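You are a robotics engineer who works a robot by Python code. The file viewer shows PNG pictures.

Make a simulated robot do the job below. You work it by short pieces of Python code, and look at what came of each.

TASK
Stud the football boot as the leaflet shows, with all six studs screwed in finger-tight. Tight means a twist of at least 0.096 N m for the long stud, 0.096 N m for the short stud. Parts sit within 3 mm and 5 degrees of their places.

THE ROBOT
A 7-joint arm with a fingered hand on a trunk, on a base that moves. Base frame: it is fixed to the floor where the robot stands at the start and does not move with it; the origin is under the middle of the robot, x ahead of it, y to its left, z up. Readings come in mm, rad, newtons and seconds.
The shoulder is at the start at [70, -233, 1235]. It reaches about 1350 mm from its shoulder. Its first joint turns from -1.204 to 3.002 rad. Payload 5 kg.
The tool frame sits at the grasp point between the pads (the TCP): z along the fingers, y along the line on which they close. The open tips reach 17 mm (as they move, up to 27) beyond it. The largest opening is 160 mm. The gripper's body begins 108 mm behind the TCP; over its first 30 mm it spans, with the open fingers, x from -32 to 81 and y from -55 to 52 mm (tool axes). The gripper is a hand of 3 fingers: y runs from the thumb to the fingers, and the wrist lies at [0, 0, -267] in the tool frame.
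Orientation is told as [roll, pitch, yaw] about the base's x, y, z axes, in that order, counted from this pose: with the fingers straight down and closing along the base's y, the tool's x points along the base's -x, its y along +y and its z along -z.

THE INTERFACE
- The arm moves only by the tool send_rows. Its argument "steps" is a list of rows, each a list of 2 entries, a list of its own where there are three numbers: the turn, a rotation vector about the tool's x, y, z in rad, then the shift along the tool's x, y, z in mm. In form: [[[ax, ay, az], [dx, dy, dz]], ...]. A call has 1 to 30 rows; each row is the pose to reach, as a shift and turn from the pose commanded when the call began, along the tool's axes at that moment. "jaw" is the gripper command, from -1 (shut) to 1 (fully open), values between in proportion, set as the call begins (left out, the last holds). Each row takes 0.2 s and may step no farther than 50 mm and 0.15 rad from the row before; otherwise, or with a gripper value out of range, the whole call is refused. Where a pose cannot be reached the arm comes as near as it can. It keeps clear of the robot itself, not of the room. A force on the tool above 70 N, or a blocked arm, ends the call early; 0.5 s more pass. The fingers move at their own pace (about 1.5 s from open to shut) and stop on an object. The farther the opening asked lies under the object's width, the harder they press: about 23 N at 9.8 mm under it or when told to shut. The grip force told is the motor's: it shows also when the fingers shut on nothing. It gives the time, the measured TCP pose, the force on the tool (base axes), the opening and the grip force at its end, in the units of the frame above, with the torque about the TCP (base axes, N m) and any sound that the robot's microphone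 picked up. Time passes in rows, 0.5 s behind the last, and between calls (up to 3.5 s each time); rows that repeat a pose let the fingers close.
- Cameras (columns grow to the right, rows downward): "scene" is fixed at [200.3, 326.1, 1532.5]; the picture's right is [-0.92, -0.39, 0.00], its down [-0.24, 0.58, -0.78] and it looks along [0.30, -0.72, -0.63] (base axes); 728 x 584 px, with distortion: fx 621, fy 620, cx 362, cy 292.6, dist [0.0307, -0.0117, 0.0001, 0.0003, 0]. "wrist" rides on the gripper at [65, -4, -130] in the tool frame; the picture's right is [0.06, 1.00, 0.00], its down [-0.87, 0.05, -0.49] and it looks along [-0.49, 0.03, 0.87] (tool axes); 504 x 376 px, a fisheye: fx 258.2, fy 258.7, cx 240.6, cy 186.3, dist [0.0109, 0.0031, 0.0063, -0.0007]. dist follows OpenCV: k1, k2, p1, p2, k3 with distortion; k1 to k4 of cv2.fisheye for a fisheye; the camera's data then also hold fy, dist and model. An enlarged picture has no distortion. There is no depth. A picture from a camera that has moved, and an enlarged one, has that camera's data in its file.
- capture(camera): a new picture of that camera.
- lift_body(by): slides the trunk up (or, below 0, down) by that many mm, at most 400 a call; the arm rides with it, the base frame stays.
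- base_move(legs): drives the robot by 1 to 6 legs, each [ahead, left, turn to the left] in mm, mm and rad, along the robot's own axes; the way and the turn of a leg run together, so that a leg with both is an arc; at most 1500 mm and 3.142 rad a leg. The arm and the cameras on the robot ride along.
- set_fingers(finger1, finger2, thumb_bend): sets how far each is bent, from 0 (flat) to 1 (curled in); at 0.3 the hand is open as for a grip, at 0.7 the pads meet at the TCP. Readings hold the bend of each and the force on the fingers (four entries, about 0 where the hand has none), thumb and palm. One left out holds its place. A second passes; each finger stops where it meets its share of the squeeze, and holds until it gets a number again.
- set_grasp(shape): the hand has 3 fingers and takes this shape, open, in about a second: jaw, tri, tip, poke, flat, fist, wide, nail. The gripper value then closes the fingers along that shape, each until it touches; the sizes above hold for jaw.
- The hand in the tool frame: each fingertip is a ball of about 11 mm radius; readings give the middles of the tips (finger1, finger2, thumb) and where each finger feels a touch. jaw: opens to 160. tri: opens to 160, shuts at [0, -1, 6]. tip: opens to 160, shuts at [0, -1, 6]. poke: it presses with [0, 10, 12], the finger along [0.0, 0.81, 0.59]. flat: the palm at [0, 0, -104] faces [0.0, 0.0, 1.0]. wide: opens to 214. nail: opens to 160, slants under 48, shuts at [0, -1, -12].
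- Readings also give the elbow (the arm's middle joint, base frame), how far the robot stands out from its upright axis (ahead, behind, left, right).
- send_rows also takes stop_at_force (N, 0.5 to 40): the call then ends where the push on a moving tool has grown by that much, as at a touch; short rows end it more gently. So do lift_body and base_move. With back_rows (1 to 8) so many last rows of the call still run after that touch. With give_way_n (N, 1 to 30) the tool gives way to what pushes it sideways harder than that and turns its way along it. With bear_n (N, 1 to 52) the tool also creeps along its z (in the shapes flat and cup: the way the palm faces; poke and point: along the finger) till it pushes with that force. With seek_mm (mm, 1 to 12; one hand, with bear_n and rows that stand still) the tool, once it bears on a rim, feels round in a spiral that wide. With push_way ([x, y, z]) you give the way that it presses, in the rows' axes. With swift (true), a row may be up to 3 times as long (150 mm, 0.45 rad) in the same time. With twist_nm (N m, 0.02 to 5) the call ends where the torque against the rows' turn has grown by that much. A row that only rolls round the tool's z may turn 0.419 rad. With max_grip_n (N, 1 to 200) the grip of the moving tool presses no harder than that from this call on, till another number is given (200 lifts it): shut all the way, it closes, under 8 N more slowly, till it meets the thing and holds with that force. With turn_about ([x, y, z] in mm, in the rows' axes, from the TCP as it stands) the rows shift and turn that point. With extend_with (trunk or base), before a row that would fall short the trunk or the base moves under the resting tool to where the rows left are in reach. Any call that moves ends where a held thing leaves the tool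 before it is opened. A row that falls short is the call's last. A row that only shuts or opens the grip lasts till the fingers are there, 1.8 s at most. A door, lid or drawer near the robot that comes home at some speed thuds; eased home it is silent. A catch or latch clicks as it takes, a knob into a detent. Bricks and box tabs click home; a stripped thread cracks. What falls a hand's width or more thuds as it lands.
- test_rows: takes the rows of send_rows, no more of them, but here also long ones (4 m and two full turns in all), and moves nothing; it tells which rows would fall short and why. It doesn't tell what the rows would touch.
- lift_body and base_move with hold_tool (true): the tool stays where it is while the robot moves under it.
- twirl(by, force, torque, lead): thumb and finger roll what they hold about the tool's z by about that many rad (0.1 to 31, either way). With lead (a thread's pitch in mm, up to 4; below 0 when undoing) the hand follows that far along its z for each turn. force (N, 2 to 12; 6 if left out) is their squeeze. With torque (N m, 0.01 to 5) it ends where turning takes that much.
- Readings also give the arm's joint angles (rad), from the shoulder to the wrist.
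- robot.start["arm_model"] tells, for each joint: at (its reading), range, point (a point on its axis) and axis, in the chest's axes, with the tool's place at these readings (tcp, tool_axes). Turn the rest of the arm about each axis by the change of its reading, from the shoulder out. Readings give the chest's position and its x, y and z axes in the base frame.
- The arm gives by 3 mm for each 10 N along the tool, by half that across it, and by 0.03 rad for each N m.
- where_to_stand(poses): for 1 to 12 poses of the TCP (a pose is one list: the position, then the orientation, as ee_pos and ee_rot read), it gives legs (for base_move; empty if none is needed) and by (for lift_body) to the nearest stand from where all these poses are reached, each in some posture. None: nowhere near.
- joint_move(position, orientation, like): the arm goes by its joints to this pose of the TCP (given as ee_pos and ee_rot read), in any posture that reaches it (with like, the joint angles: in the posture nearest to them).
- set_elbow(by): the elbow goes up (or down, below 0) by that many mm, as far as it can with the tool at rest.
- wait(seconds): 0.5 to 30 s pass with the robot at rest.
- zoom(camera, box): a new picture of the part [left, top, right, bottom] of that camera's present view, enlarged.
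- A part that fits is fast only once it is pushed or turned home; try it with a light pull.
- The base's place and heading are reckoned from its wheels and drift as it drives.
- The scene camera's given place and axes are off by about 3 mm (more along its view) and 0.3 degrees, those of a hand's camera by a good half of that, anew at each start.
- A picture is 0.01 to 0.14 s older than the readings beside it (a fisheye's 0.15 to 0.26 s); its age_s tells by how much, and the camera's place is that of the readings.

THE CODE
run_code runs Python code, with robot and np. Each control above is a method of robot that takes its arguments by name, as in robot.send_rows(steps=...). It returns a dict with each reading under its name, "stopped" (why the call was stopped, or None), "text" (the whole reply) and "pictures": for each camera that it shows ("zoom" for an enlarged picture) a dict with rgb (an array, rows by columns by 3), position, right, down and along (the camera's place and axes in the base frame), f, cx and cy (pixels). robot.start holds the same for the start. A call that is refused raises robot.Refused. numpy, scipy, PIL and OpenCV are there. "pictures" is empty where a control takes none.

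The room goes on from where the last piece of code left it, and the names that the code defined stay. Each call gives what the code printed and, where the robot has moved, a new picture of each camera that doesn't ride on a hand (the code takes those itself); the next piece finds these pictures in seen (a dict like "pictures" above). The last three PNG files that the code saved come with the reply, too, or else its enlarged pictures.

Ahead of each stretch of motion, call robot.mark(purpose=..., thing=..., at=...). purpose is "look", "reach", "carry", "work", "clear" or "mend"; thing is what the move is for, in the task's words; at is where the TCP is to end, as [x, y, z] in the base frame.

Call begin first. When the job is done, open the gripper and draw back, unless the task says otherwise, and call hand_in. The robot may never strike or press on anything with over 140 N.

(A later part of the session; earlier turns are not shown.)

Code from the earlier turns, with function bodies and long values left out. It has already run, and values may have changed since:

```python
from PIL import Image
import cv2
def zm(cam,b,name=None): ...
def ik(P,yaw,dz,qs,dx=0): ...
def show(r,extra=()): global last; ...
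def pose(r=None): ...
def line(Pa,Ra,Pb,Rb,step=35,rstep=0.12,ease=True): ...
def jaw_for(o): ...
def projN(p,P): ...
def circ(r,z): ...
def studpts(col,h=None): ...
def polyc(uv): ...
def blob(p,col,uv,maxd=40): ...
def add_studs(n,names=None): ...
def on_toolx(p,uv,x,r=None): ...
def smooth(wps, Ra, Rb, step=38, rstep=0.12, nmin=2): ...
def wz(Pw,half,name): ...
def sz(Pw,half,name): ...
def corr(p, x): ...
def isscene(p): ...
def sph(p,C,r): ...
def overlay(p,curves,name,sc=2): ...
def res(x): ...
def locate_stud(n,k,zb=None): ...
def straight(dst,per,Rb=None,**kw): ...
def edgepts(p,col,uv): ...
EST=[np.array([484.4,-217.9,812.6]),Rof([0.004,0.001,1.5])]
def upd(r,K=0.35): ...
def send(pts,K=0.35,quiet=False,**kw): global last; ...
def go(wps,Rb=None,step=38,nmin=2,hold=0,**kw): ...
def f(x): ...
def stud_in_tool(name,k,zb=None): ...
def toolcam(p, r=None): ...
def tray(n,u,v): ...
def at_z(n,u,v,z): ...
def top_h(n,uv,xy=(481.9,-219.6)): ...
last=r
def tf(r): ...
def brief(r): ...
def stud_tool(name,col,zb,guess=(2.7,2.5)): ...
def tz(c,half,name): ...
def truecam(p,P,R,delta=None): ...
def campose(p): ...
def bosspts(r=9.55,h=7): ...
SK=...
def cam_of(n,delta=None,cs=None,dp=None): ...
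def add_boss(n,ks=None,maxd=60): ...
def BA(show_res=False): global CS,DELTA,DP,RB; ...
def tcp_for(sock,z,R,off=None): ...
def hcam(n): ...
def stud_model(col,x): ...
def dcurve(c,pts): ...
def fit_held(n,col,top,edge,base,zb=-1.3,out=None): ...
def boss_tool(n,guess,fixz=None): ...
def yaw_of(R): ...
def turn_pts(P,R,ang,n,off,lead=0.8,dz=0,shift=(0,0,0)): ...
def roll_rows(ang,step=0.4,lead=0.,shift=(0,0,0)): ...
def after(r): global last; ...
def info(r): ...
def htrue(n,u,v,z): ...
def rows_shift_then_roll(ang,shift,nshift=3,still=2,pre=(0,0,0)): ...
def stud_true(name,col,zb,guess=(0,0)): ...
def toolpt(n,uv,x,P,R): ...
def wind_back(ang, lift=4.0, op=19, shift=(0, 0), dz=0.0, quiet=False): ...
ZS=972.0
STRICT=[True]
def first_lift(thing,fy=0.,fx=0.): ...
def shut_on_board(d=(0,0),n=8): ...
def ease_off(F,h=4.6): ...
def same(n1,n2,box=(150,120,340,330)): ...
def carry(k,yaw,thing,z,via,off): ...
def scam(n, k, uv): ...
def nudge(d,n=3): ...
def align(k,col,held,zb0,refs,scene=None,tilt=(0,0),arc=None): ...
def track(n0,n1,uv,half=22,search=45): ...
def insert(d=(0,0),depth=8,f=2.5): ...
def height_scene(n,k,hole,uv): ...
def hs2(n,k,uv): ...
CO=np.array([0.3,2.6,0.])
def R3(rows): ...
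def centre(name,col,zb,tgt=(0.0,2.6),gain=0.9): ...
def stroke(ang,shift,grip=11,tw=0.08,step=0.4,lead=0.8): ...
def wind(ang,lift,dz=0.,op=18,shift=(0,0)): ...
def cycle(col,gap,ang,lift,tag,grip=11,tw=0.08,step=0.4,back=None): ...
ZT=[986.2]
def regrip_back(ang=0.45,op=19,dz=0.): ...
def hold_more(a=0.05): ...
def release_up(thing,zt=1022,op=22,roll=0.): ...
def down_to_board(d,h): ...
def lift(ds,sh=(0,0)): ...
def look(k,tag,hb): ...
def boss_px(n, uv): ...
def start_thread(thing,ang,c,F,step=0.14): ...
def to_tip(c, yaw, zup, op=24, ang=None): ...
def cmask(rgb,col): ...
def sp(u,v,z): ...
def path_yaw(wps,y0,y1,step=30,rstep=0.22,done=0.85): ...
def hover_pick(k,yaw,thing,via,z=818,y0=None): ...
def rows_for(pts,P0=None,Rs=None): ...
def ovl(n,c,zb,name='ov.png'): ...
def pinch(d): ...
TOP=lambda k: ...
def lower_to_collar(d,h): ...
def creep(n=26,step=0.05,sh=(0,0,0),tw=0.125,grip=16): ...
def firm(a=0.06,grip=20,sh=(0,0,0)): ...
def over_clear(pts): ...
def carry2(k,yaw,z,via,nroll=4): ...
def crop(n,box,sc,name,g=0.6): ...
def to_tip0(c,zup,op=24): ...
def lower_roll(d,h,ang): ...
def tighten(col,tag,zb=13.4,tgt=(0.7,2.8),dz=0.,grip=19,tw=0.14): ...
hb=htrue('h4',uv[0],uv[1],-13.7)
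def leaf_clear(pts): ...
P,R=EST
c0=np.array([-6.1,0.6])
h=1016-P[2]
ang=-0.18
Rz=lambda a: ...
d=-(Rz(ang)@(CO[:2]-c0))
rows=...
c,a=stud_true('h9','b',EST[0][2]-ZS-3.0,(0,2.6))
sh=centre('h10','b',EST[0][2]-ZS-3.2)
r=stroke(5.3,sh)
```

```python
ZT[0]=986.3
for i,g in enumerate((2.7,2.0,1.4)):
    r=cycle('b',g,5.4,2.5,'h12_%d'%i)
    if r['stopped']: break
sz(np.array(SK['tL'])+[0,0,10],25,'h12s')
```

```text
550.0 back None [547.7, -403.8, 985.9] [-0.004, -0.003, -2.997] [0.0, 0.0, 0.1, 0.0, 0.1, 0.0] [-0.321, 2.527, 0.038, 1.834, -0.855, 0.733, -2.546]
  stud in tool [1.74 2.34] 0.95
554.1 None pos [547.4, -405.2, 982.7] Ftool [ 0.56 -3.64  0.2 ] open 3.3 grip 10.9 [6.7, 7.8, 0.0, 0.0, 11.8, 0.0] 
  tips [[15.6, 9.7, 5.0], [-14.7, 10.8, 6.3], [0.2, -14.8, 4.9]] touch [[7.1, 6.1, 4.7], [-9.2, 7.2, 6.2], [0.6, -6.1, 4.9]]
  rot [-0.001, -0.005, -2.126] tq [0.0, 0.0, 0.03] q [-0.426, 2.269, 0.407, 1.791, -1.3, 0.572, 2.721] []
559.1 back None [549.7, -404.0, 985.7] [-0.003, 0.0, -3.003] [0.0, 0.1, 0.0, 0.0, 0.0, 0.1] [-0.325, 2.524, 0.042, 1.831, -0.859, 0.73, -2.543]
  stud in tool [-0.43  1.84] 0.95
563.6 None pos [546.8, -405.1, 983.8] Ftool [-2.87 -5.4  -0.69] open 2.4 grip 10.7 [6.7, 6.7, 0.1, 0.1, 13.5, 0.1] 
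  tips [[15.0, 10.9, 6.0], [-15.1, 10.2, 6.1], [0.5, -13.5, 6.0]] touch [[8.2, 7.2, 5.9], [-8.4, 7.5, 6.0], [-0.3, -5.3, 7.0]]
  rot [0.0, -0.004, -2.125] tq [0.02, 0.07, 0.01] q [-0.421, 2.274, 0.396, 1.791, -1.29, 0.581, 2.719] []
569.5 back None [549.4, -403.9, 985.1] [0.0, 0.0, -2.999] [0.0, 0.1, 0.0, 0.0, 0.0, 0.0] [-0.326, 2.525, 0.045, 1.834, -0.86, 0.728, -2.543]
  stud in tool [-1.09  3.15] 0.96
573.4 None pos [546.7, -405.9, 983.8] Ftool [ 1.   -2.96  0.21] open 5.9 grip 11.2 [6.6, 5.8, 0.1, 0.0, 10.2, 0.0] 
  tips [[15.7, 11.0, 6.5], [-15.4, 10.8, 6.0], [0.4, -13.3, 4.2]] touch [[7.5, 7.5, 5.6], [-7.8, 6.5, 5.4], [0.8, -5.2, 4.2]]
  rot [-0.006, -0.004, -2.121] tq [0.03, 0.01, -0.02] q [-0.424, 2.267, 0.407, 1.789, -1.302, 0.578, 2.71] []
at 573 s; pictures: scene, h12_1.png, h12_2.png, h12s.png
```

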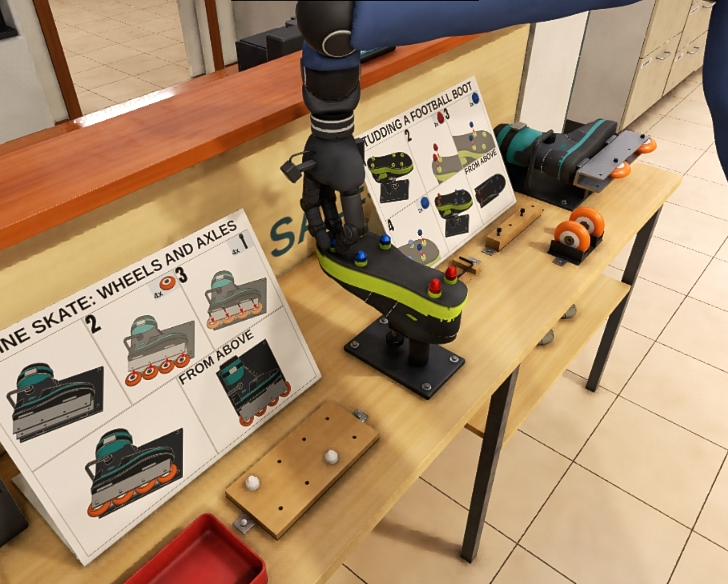

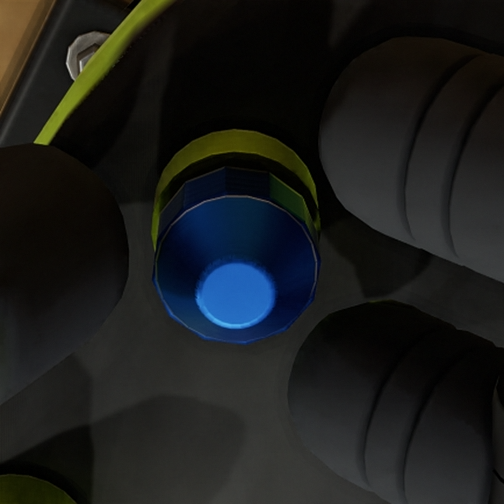

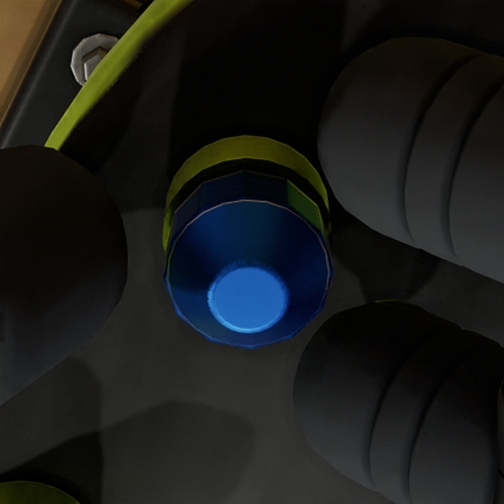

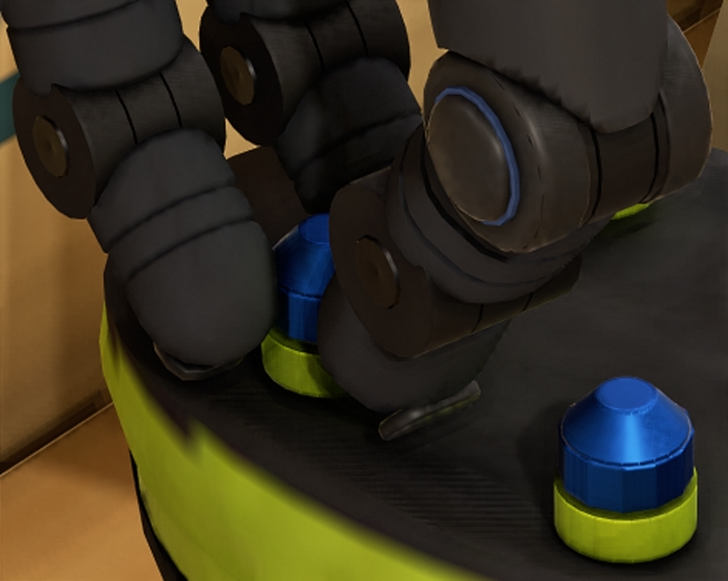

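```python
r=wind(5.4,2.5,dz=-0.8)
sh=centre('h13','b',985.8-ZS-0.7,tgt=(0.5,2.7));sh[2]=np.clip(EST[0][2]-985.8,-0.8,0.8)
r=stroke(4.2,sh,grip=11,tw=0.07)
tips=np.array(r['fingertips'])
if not r['stopped'] and abs(tips[0,1]-tips[1,1])<3.0:
    F=tf(r);s=np.r_[np.clip(F[:2]*0.16,-1,1),np.clip(EST[0][2]-985.2,-0.6,0.6)]
    r=creep(n=26,step=0.052,sh=s,tw=0.135,grip=18)
sz(np.array(SK['tL'])+[0,0,10],25,'h14s');tz([4,2,0],45,'h14b')
```

```text
578.4 back None [549.2, -404.0, 985.8] [0.005, 0.001, -2.999] [0.0, 0.0, 0.0, 0.0, 0.0, 0.0] [-0.323, 2.527, 0.04, 1.834, -0.857, 0.724, -2.545]
  stud in tool [0.37 1.78] 0.92
582.4 None pos [547.7, -409.1, 985.2] Ftool [-5.95  0.39 -2.78] open 5.2 grip 11.4 [7.5, 9.3, 0.0, 0.0, 9.1, 0.1] 
  tips [[15.7, 12.0, 6.3], [-14.7, 9.4, 6.2], [-0.1, -15.1, 3.8]] touch [[7.7, 6.6, 6.4], [-8.1, 5.6, 6.0], [0.2, -6.2, 4.8]]
  rot [-0.003, -0.004, -0.924] tq [0.01, -0.05, 0.04] q [-0.415, 2.272, 0.393, 1.789, -1.292, 0.576, 1.515] []
585.8 stopped in row 9: the torque grew by the amount asked; the commanded pose is now the measured one pos [547.8, -408.8, 985.9] Ftool [-0.58 -2.39  0.21] open 4.3 grip 18.2 [18.4, 11.9, 0.0, 0.0, 17.4, 0.0] 
  tips [[14.3, 9.4, 5.7], [-14.6, 8.6, 4.5], [0.2, -13.8, 3.7]] touch [[7.6, 6.8, 7.3], [-7.5, 7.1, 4.9], [0.8, -5.6, 5.3]]
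  rot [-0.003, 0.003, -1.344] tq [-0.02, 0.03, 0.09] q [-0.408, 2.286, 0.37, 1.787, -1.271, 0.595, 1.936] []
at 586 s; pictures: scene, h13.png, h14s.png, h14b.png
```

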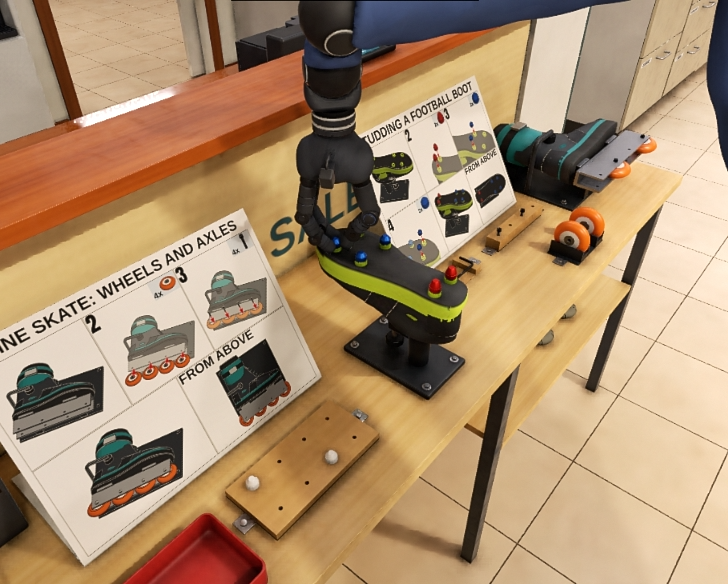

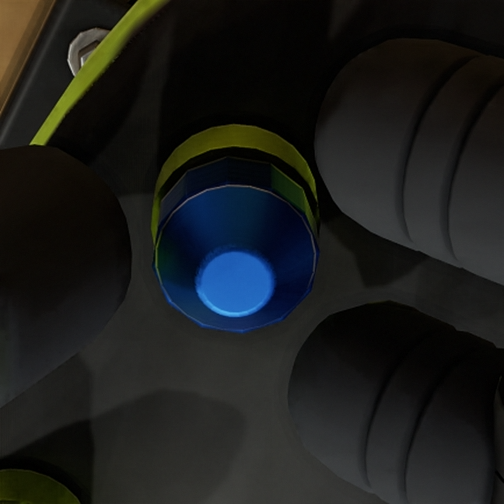

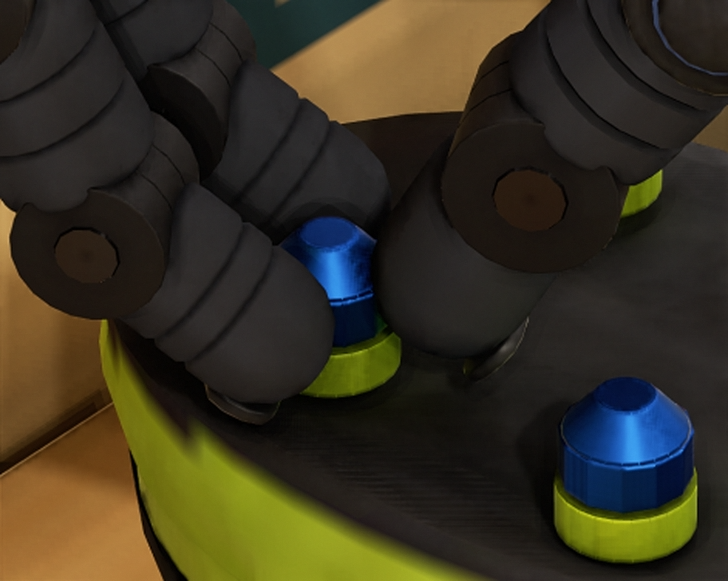

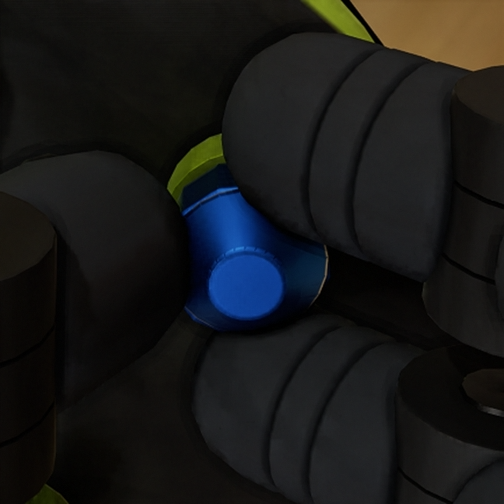

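```python
r=firm(0.07,19,(0,-0.2,0))
sz(np.array(SK['tL'])+[0,0,10],25,'h15s')
```

```text
586.8 None pos [546.0, -406.9, 984.6] Ftool [2.3  1.48 0.  ] open 4.8 grip 19.0 [24.2, 13.5, 0.0, 0.1, 16.4, 0.0] 
  tips [[14.3, 9.4, 5.7], [-14.7, 9.4, 4.8], [0.2, -13.8, 3.7]] touch [[8.4, 8.1, 7.6], [-8.0, 7.3, 6.1], [0.2, -4.5, 4.8]]
  rot [-0.006, 0.006, -1.413] tq [0.06, -0.03, 0.15] q [-0.389, 2.313, 0.321, 1.794, -1.223, 0.616, 2.019] []
at 587 s; pictures: scene, h15s.png
```

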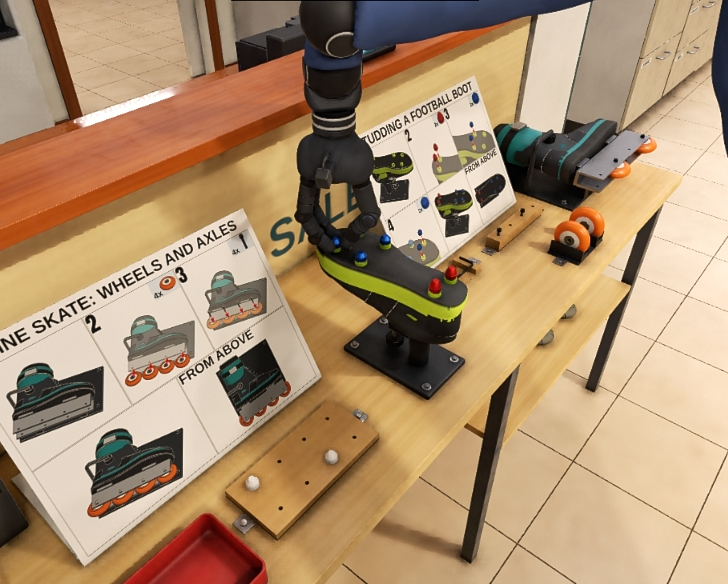

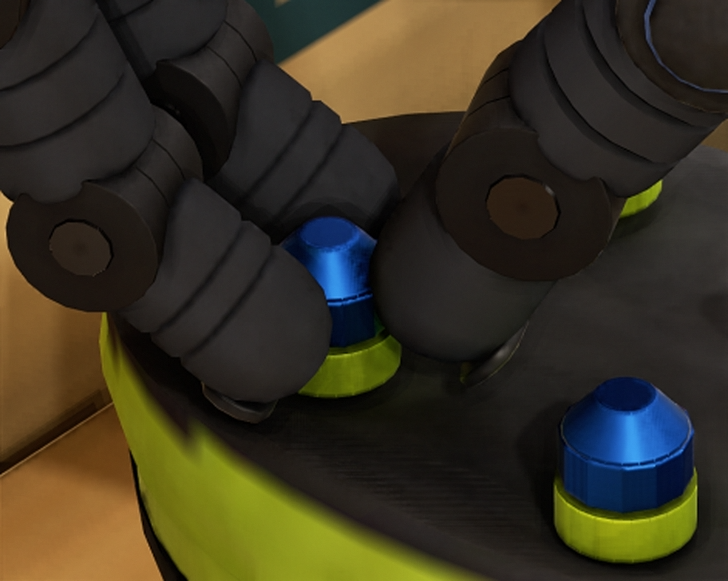

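```python
r=firm(0.06,20,(0.2,0.1,-0.9))
sz(np.array(SK['tL'])+[0,0,10],25,'h16s')
```

```text
588.0 None pos [546.1, -406.4, 984.8] Ftool [ 1.03 -2.31  0.52] open 4.3 grip 19.6 [22.9, 15.1, 0.0, 0.1, 18.9, 0.0] 
  tips [[14.7, 8.9, 7.1], [-14.7, 8.9, 5.5], [0.2, -13.8, 3.7]] touch [[8.0, 7.3, 8.4], [-8.4, 7.4, 5.8], [0.2, -5.5, 5.2]]
  rot [-0.006, 0.002, -1.473] tq [0.02, 0.03, 0.18] q [-0.393, 2.311, 0.328, 1.794, -1.23, 0.613, 2.077] []
at 588 s; pictures: scene, h16s.png
```

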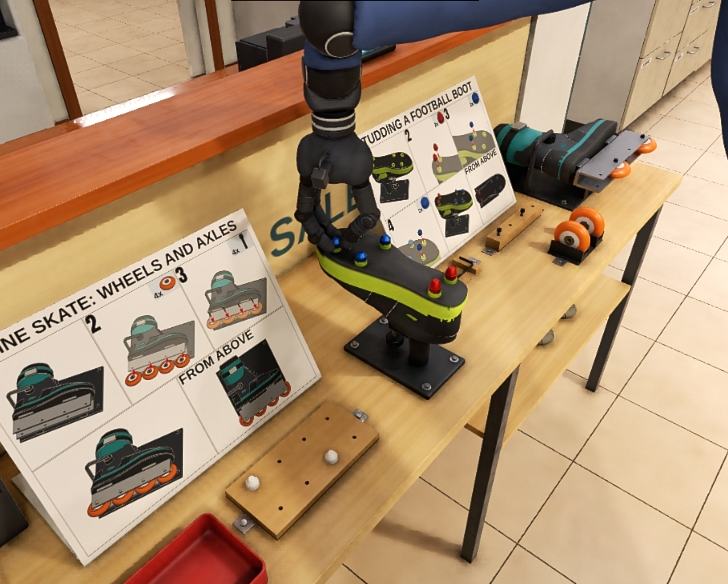

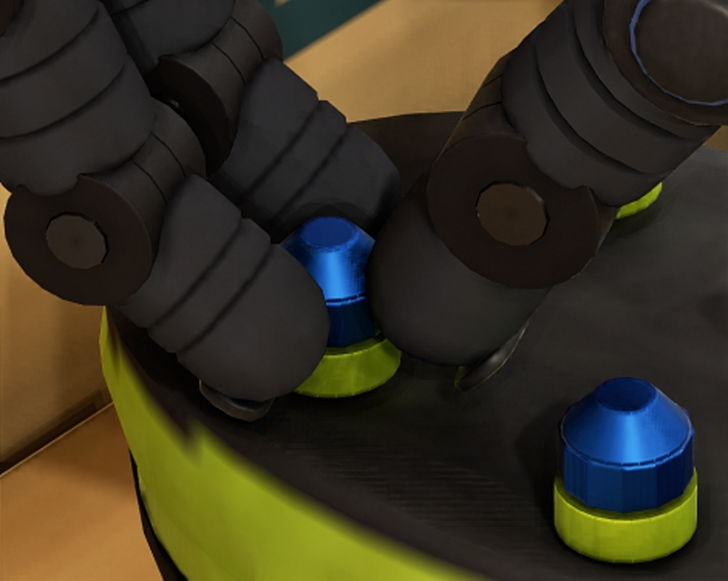

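```python
r=release_up('short blue stud, left toe socket',1020);info(r)
tgt=np.array([400.,-330.,1110.])
robot.mark(purpose='clear',thing='the studded football boot',at=[float(v) for v in tgt])
pts=smooth([EST[0],EST[0]+[-60,22,25],tgt],EST[1],EST[1],step=34)
t=robot.test_rows(steps=rows_for(pts,*EST))['text'];assert t.startswith('every row'),t
r=send(pts+[pts[-1]],jaw=1,quiet=True);info(r)
sz((np.array(SK['bL'])+SK['tR'])/2+[0,0,5],36,'z1');sz((np.array(SK['hL'])+SK['hR'])/2+[0,0,8],28,'z2')
zm('scene',[330,60,540,290],'z3')
```

```text
589.8 None pos [549.1, -406.8, 1021.0] Ftool [0.1  0.01 0.  ] open 22.7 grip 0.1 [0.1, 0.0, 0.0, 0.1, 0.0, 0.0] 
  tips [[15.4, 22.0, 5.9], [-15.0, 21.8, 6.3], [-0.3, -22.9, 4.4]] touch None
  rot [-0.002, 0.001, -1.483] tq [-0.03, -0.03, 0.03] q [-0.367, 2.34, 0.333, 1.761, -1.264, 0.66, 2.058] []
591.9 None pos [398.0, -333.3, 1108.8] Ftool [ 0.23 -0.28  0.  ] open 159.6 grip 0.1 [0.0, 0.0, 0.0, 0.1, 0.1, 0.1] 
  tips [[15.6, 90.2, 5.5], [-14.9, 91.3, 6.0], [0.6, -92.2, 5.1]] touch None
  rot [-0.002, 0.001, -1.483] tq [0.03, -0.02, 0.01] q [0.009, 2.388, 0.246, 2.075, -1.285, 0.806, 2.215] []
at 592 s; pictures: scene, z1.png, z2.png, z3.png
```

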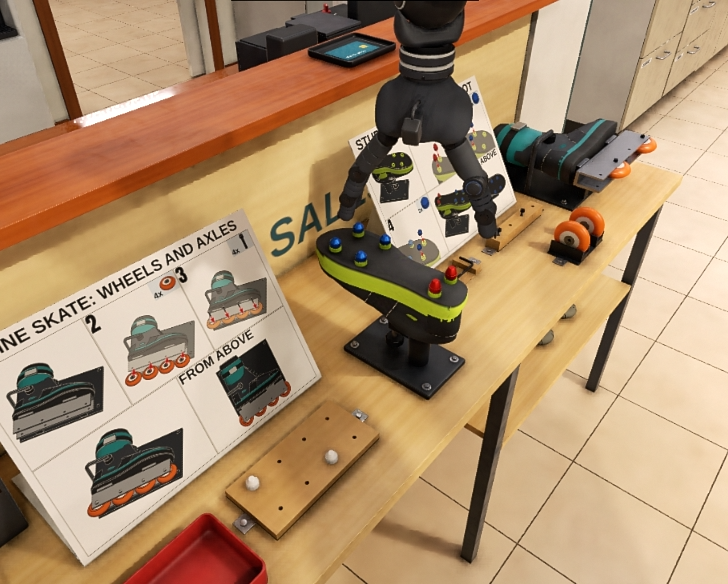

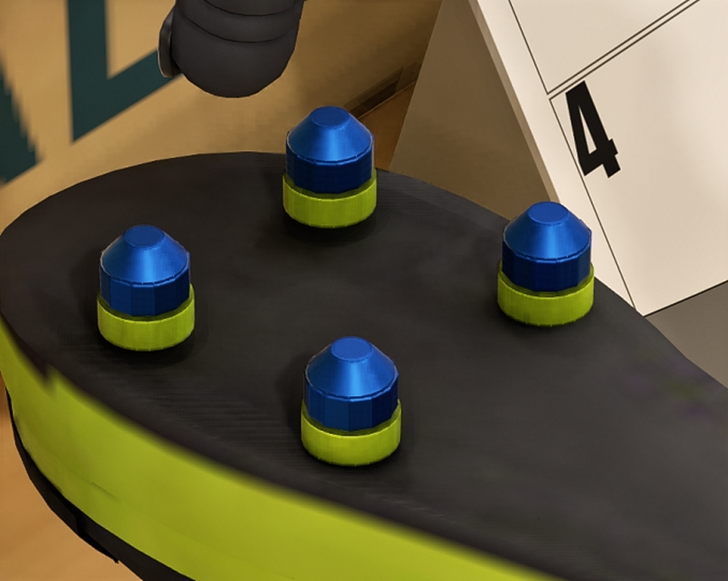

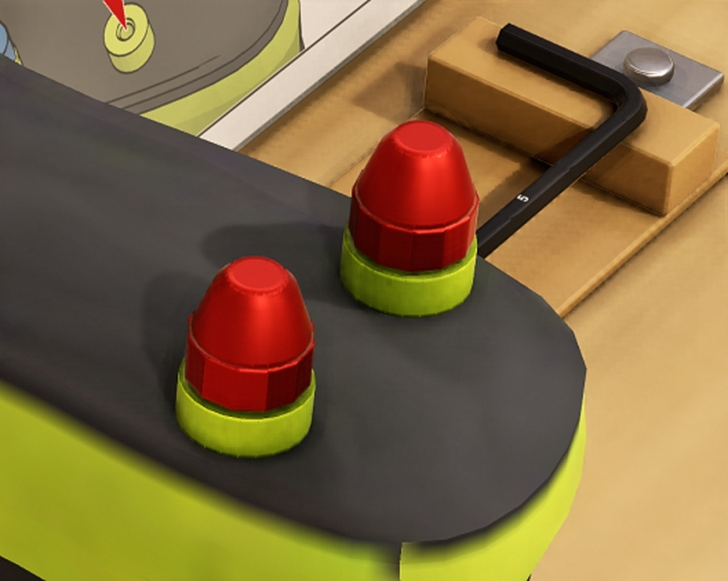

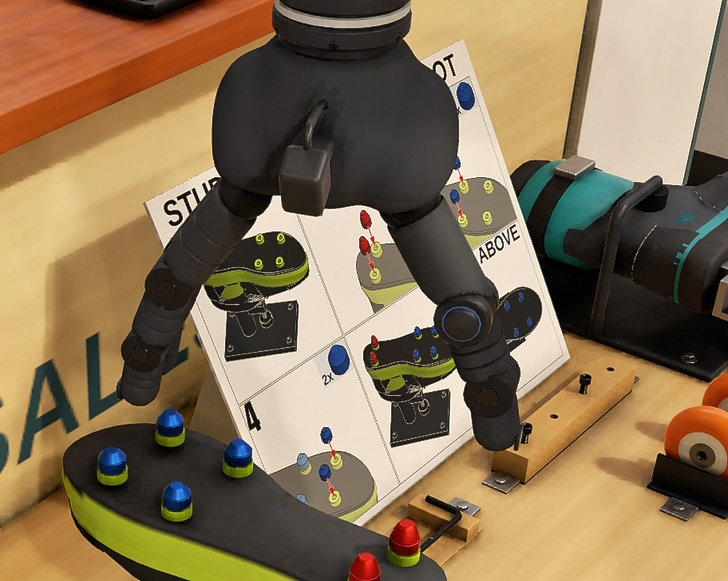

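```python
a=np.asarray(robot.start['pictures']['scene']['rgb']).astype(np.uint8);b=np.asarray(robot.capture(camera='scene')['pictures']['scene']['rgb']).astype(np.uint8)
df=np.abs(cv2.GaussianBlur(a.astype(np.float32),(0,0),1)-cv2.GaussianBlur(b.astype(np.float32),(0,0),1)).max(2)
Image.fromarray(a).save('s0.png');Image.fromarray(np.clip(df*3,0,255).astype(np.uint8)).save('df.png')
```

```text
at 592 s; pictures: s0.png, df.png
```

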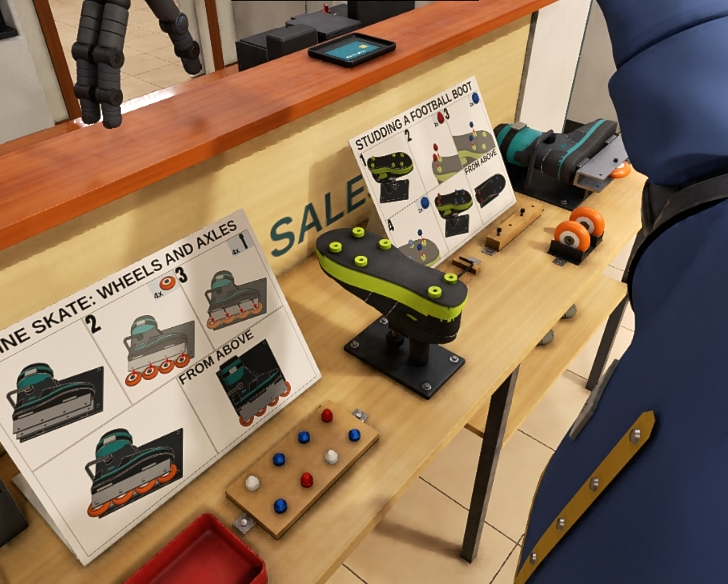

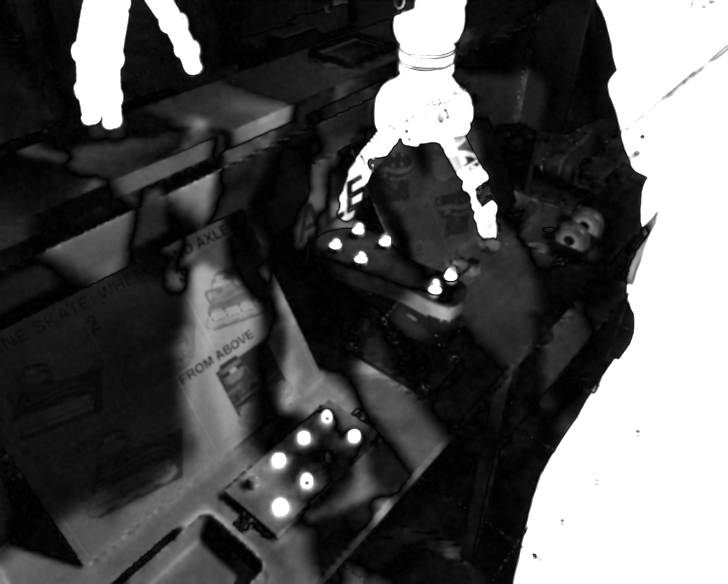

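Request:
hand_in()

```text
Handed in.
```

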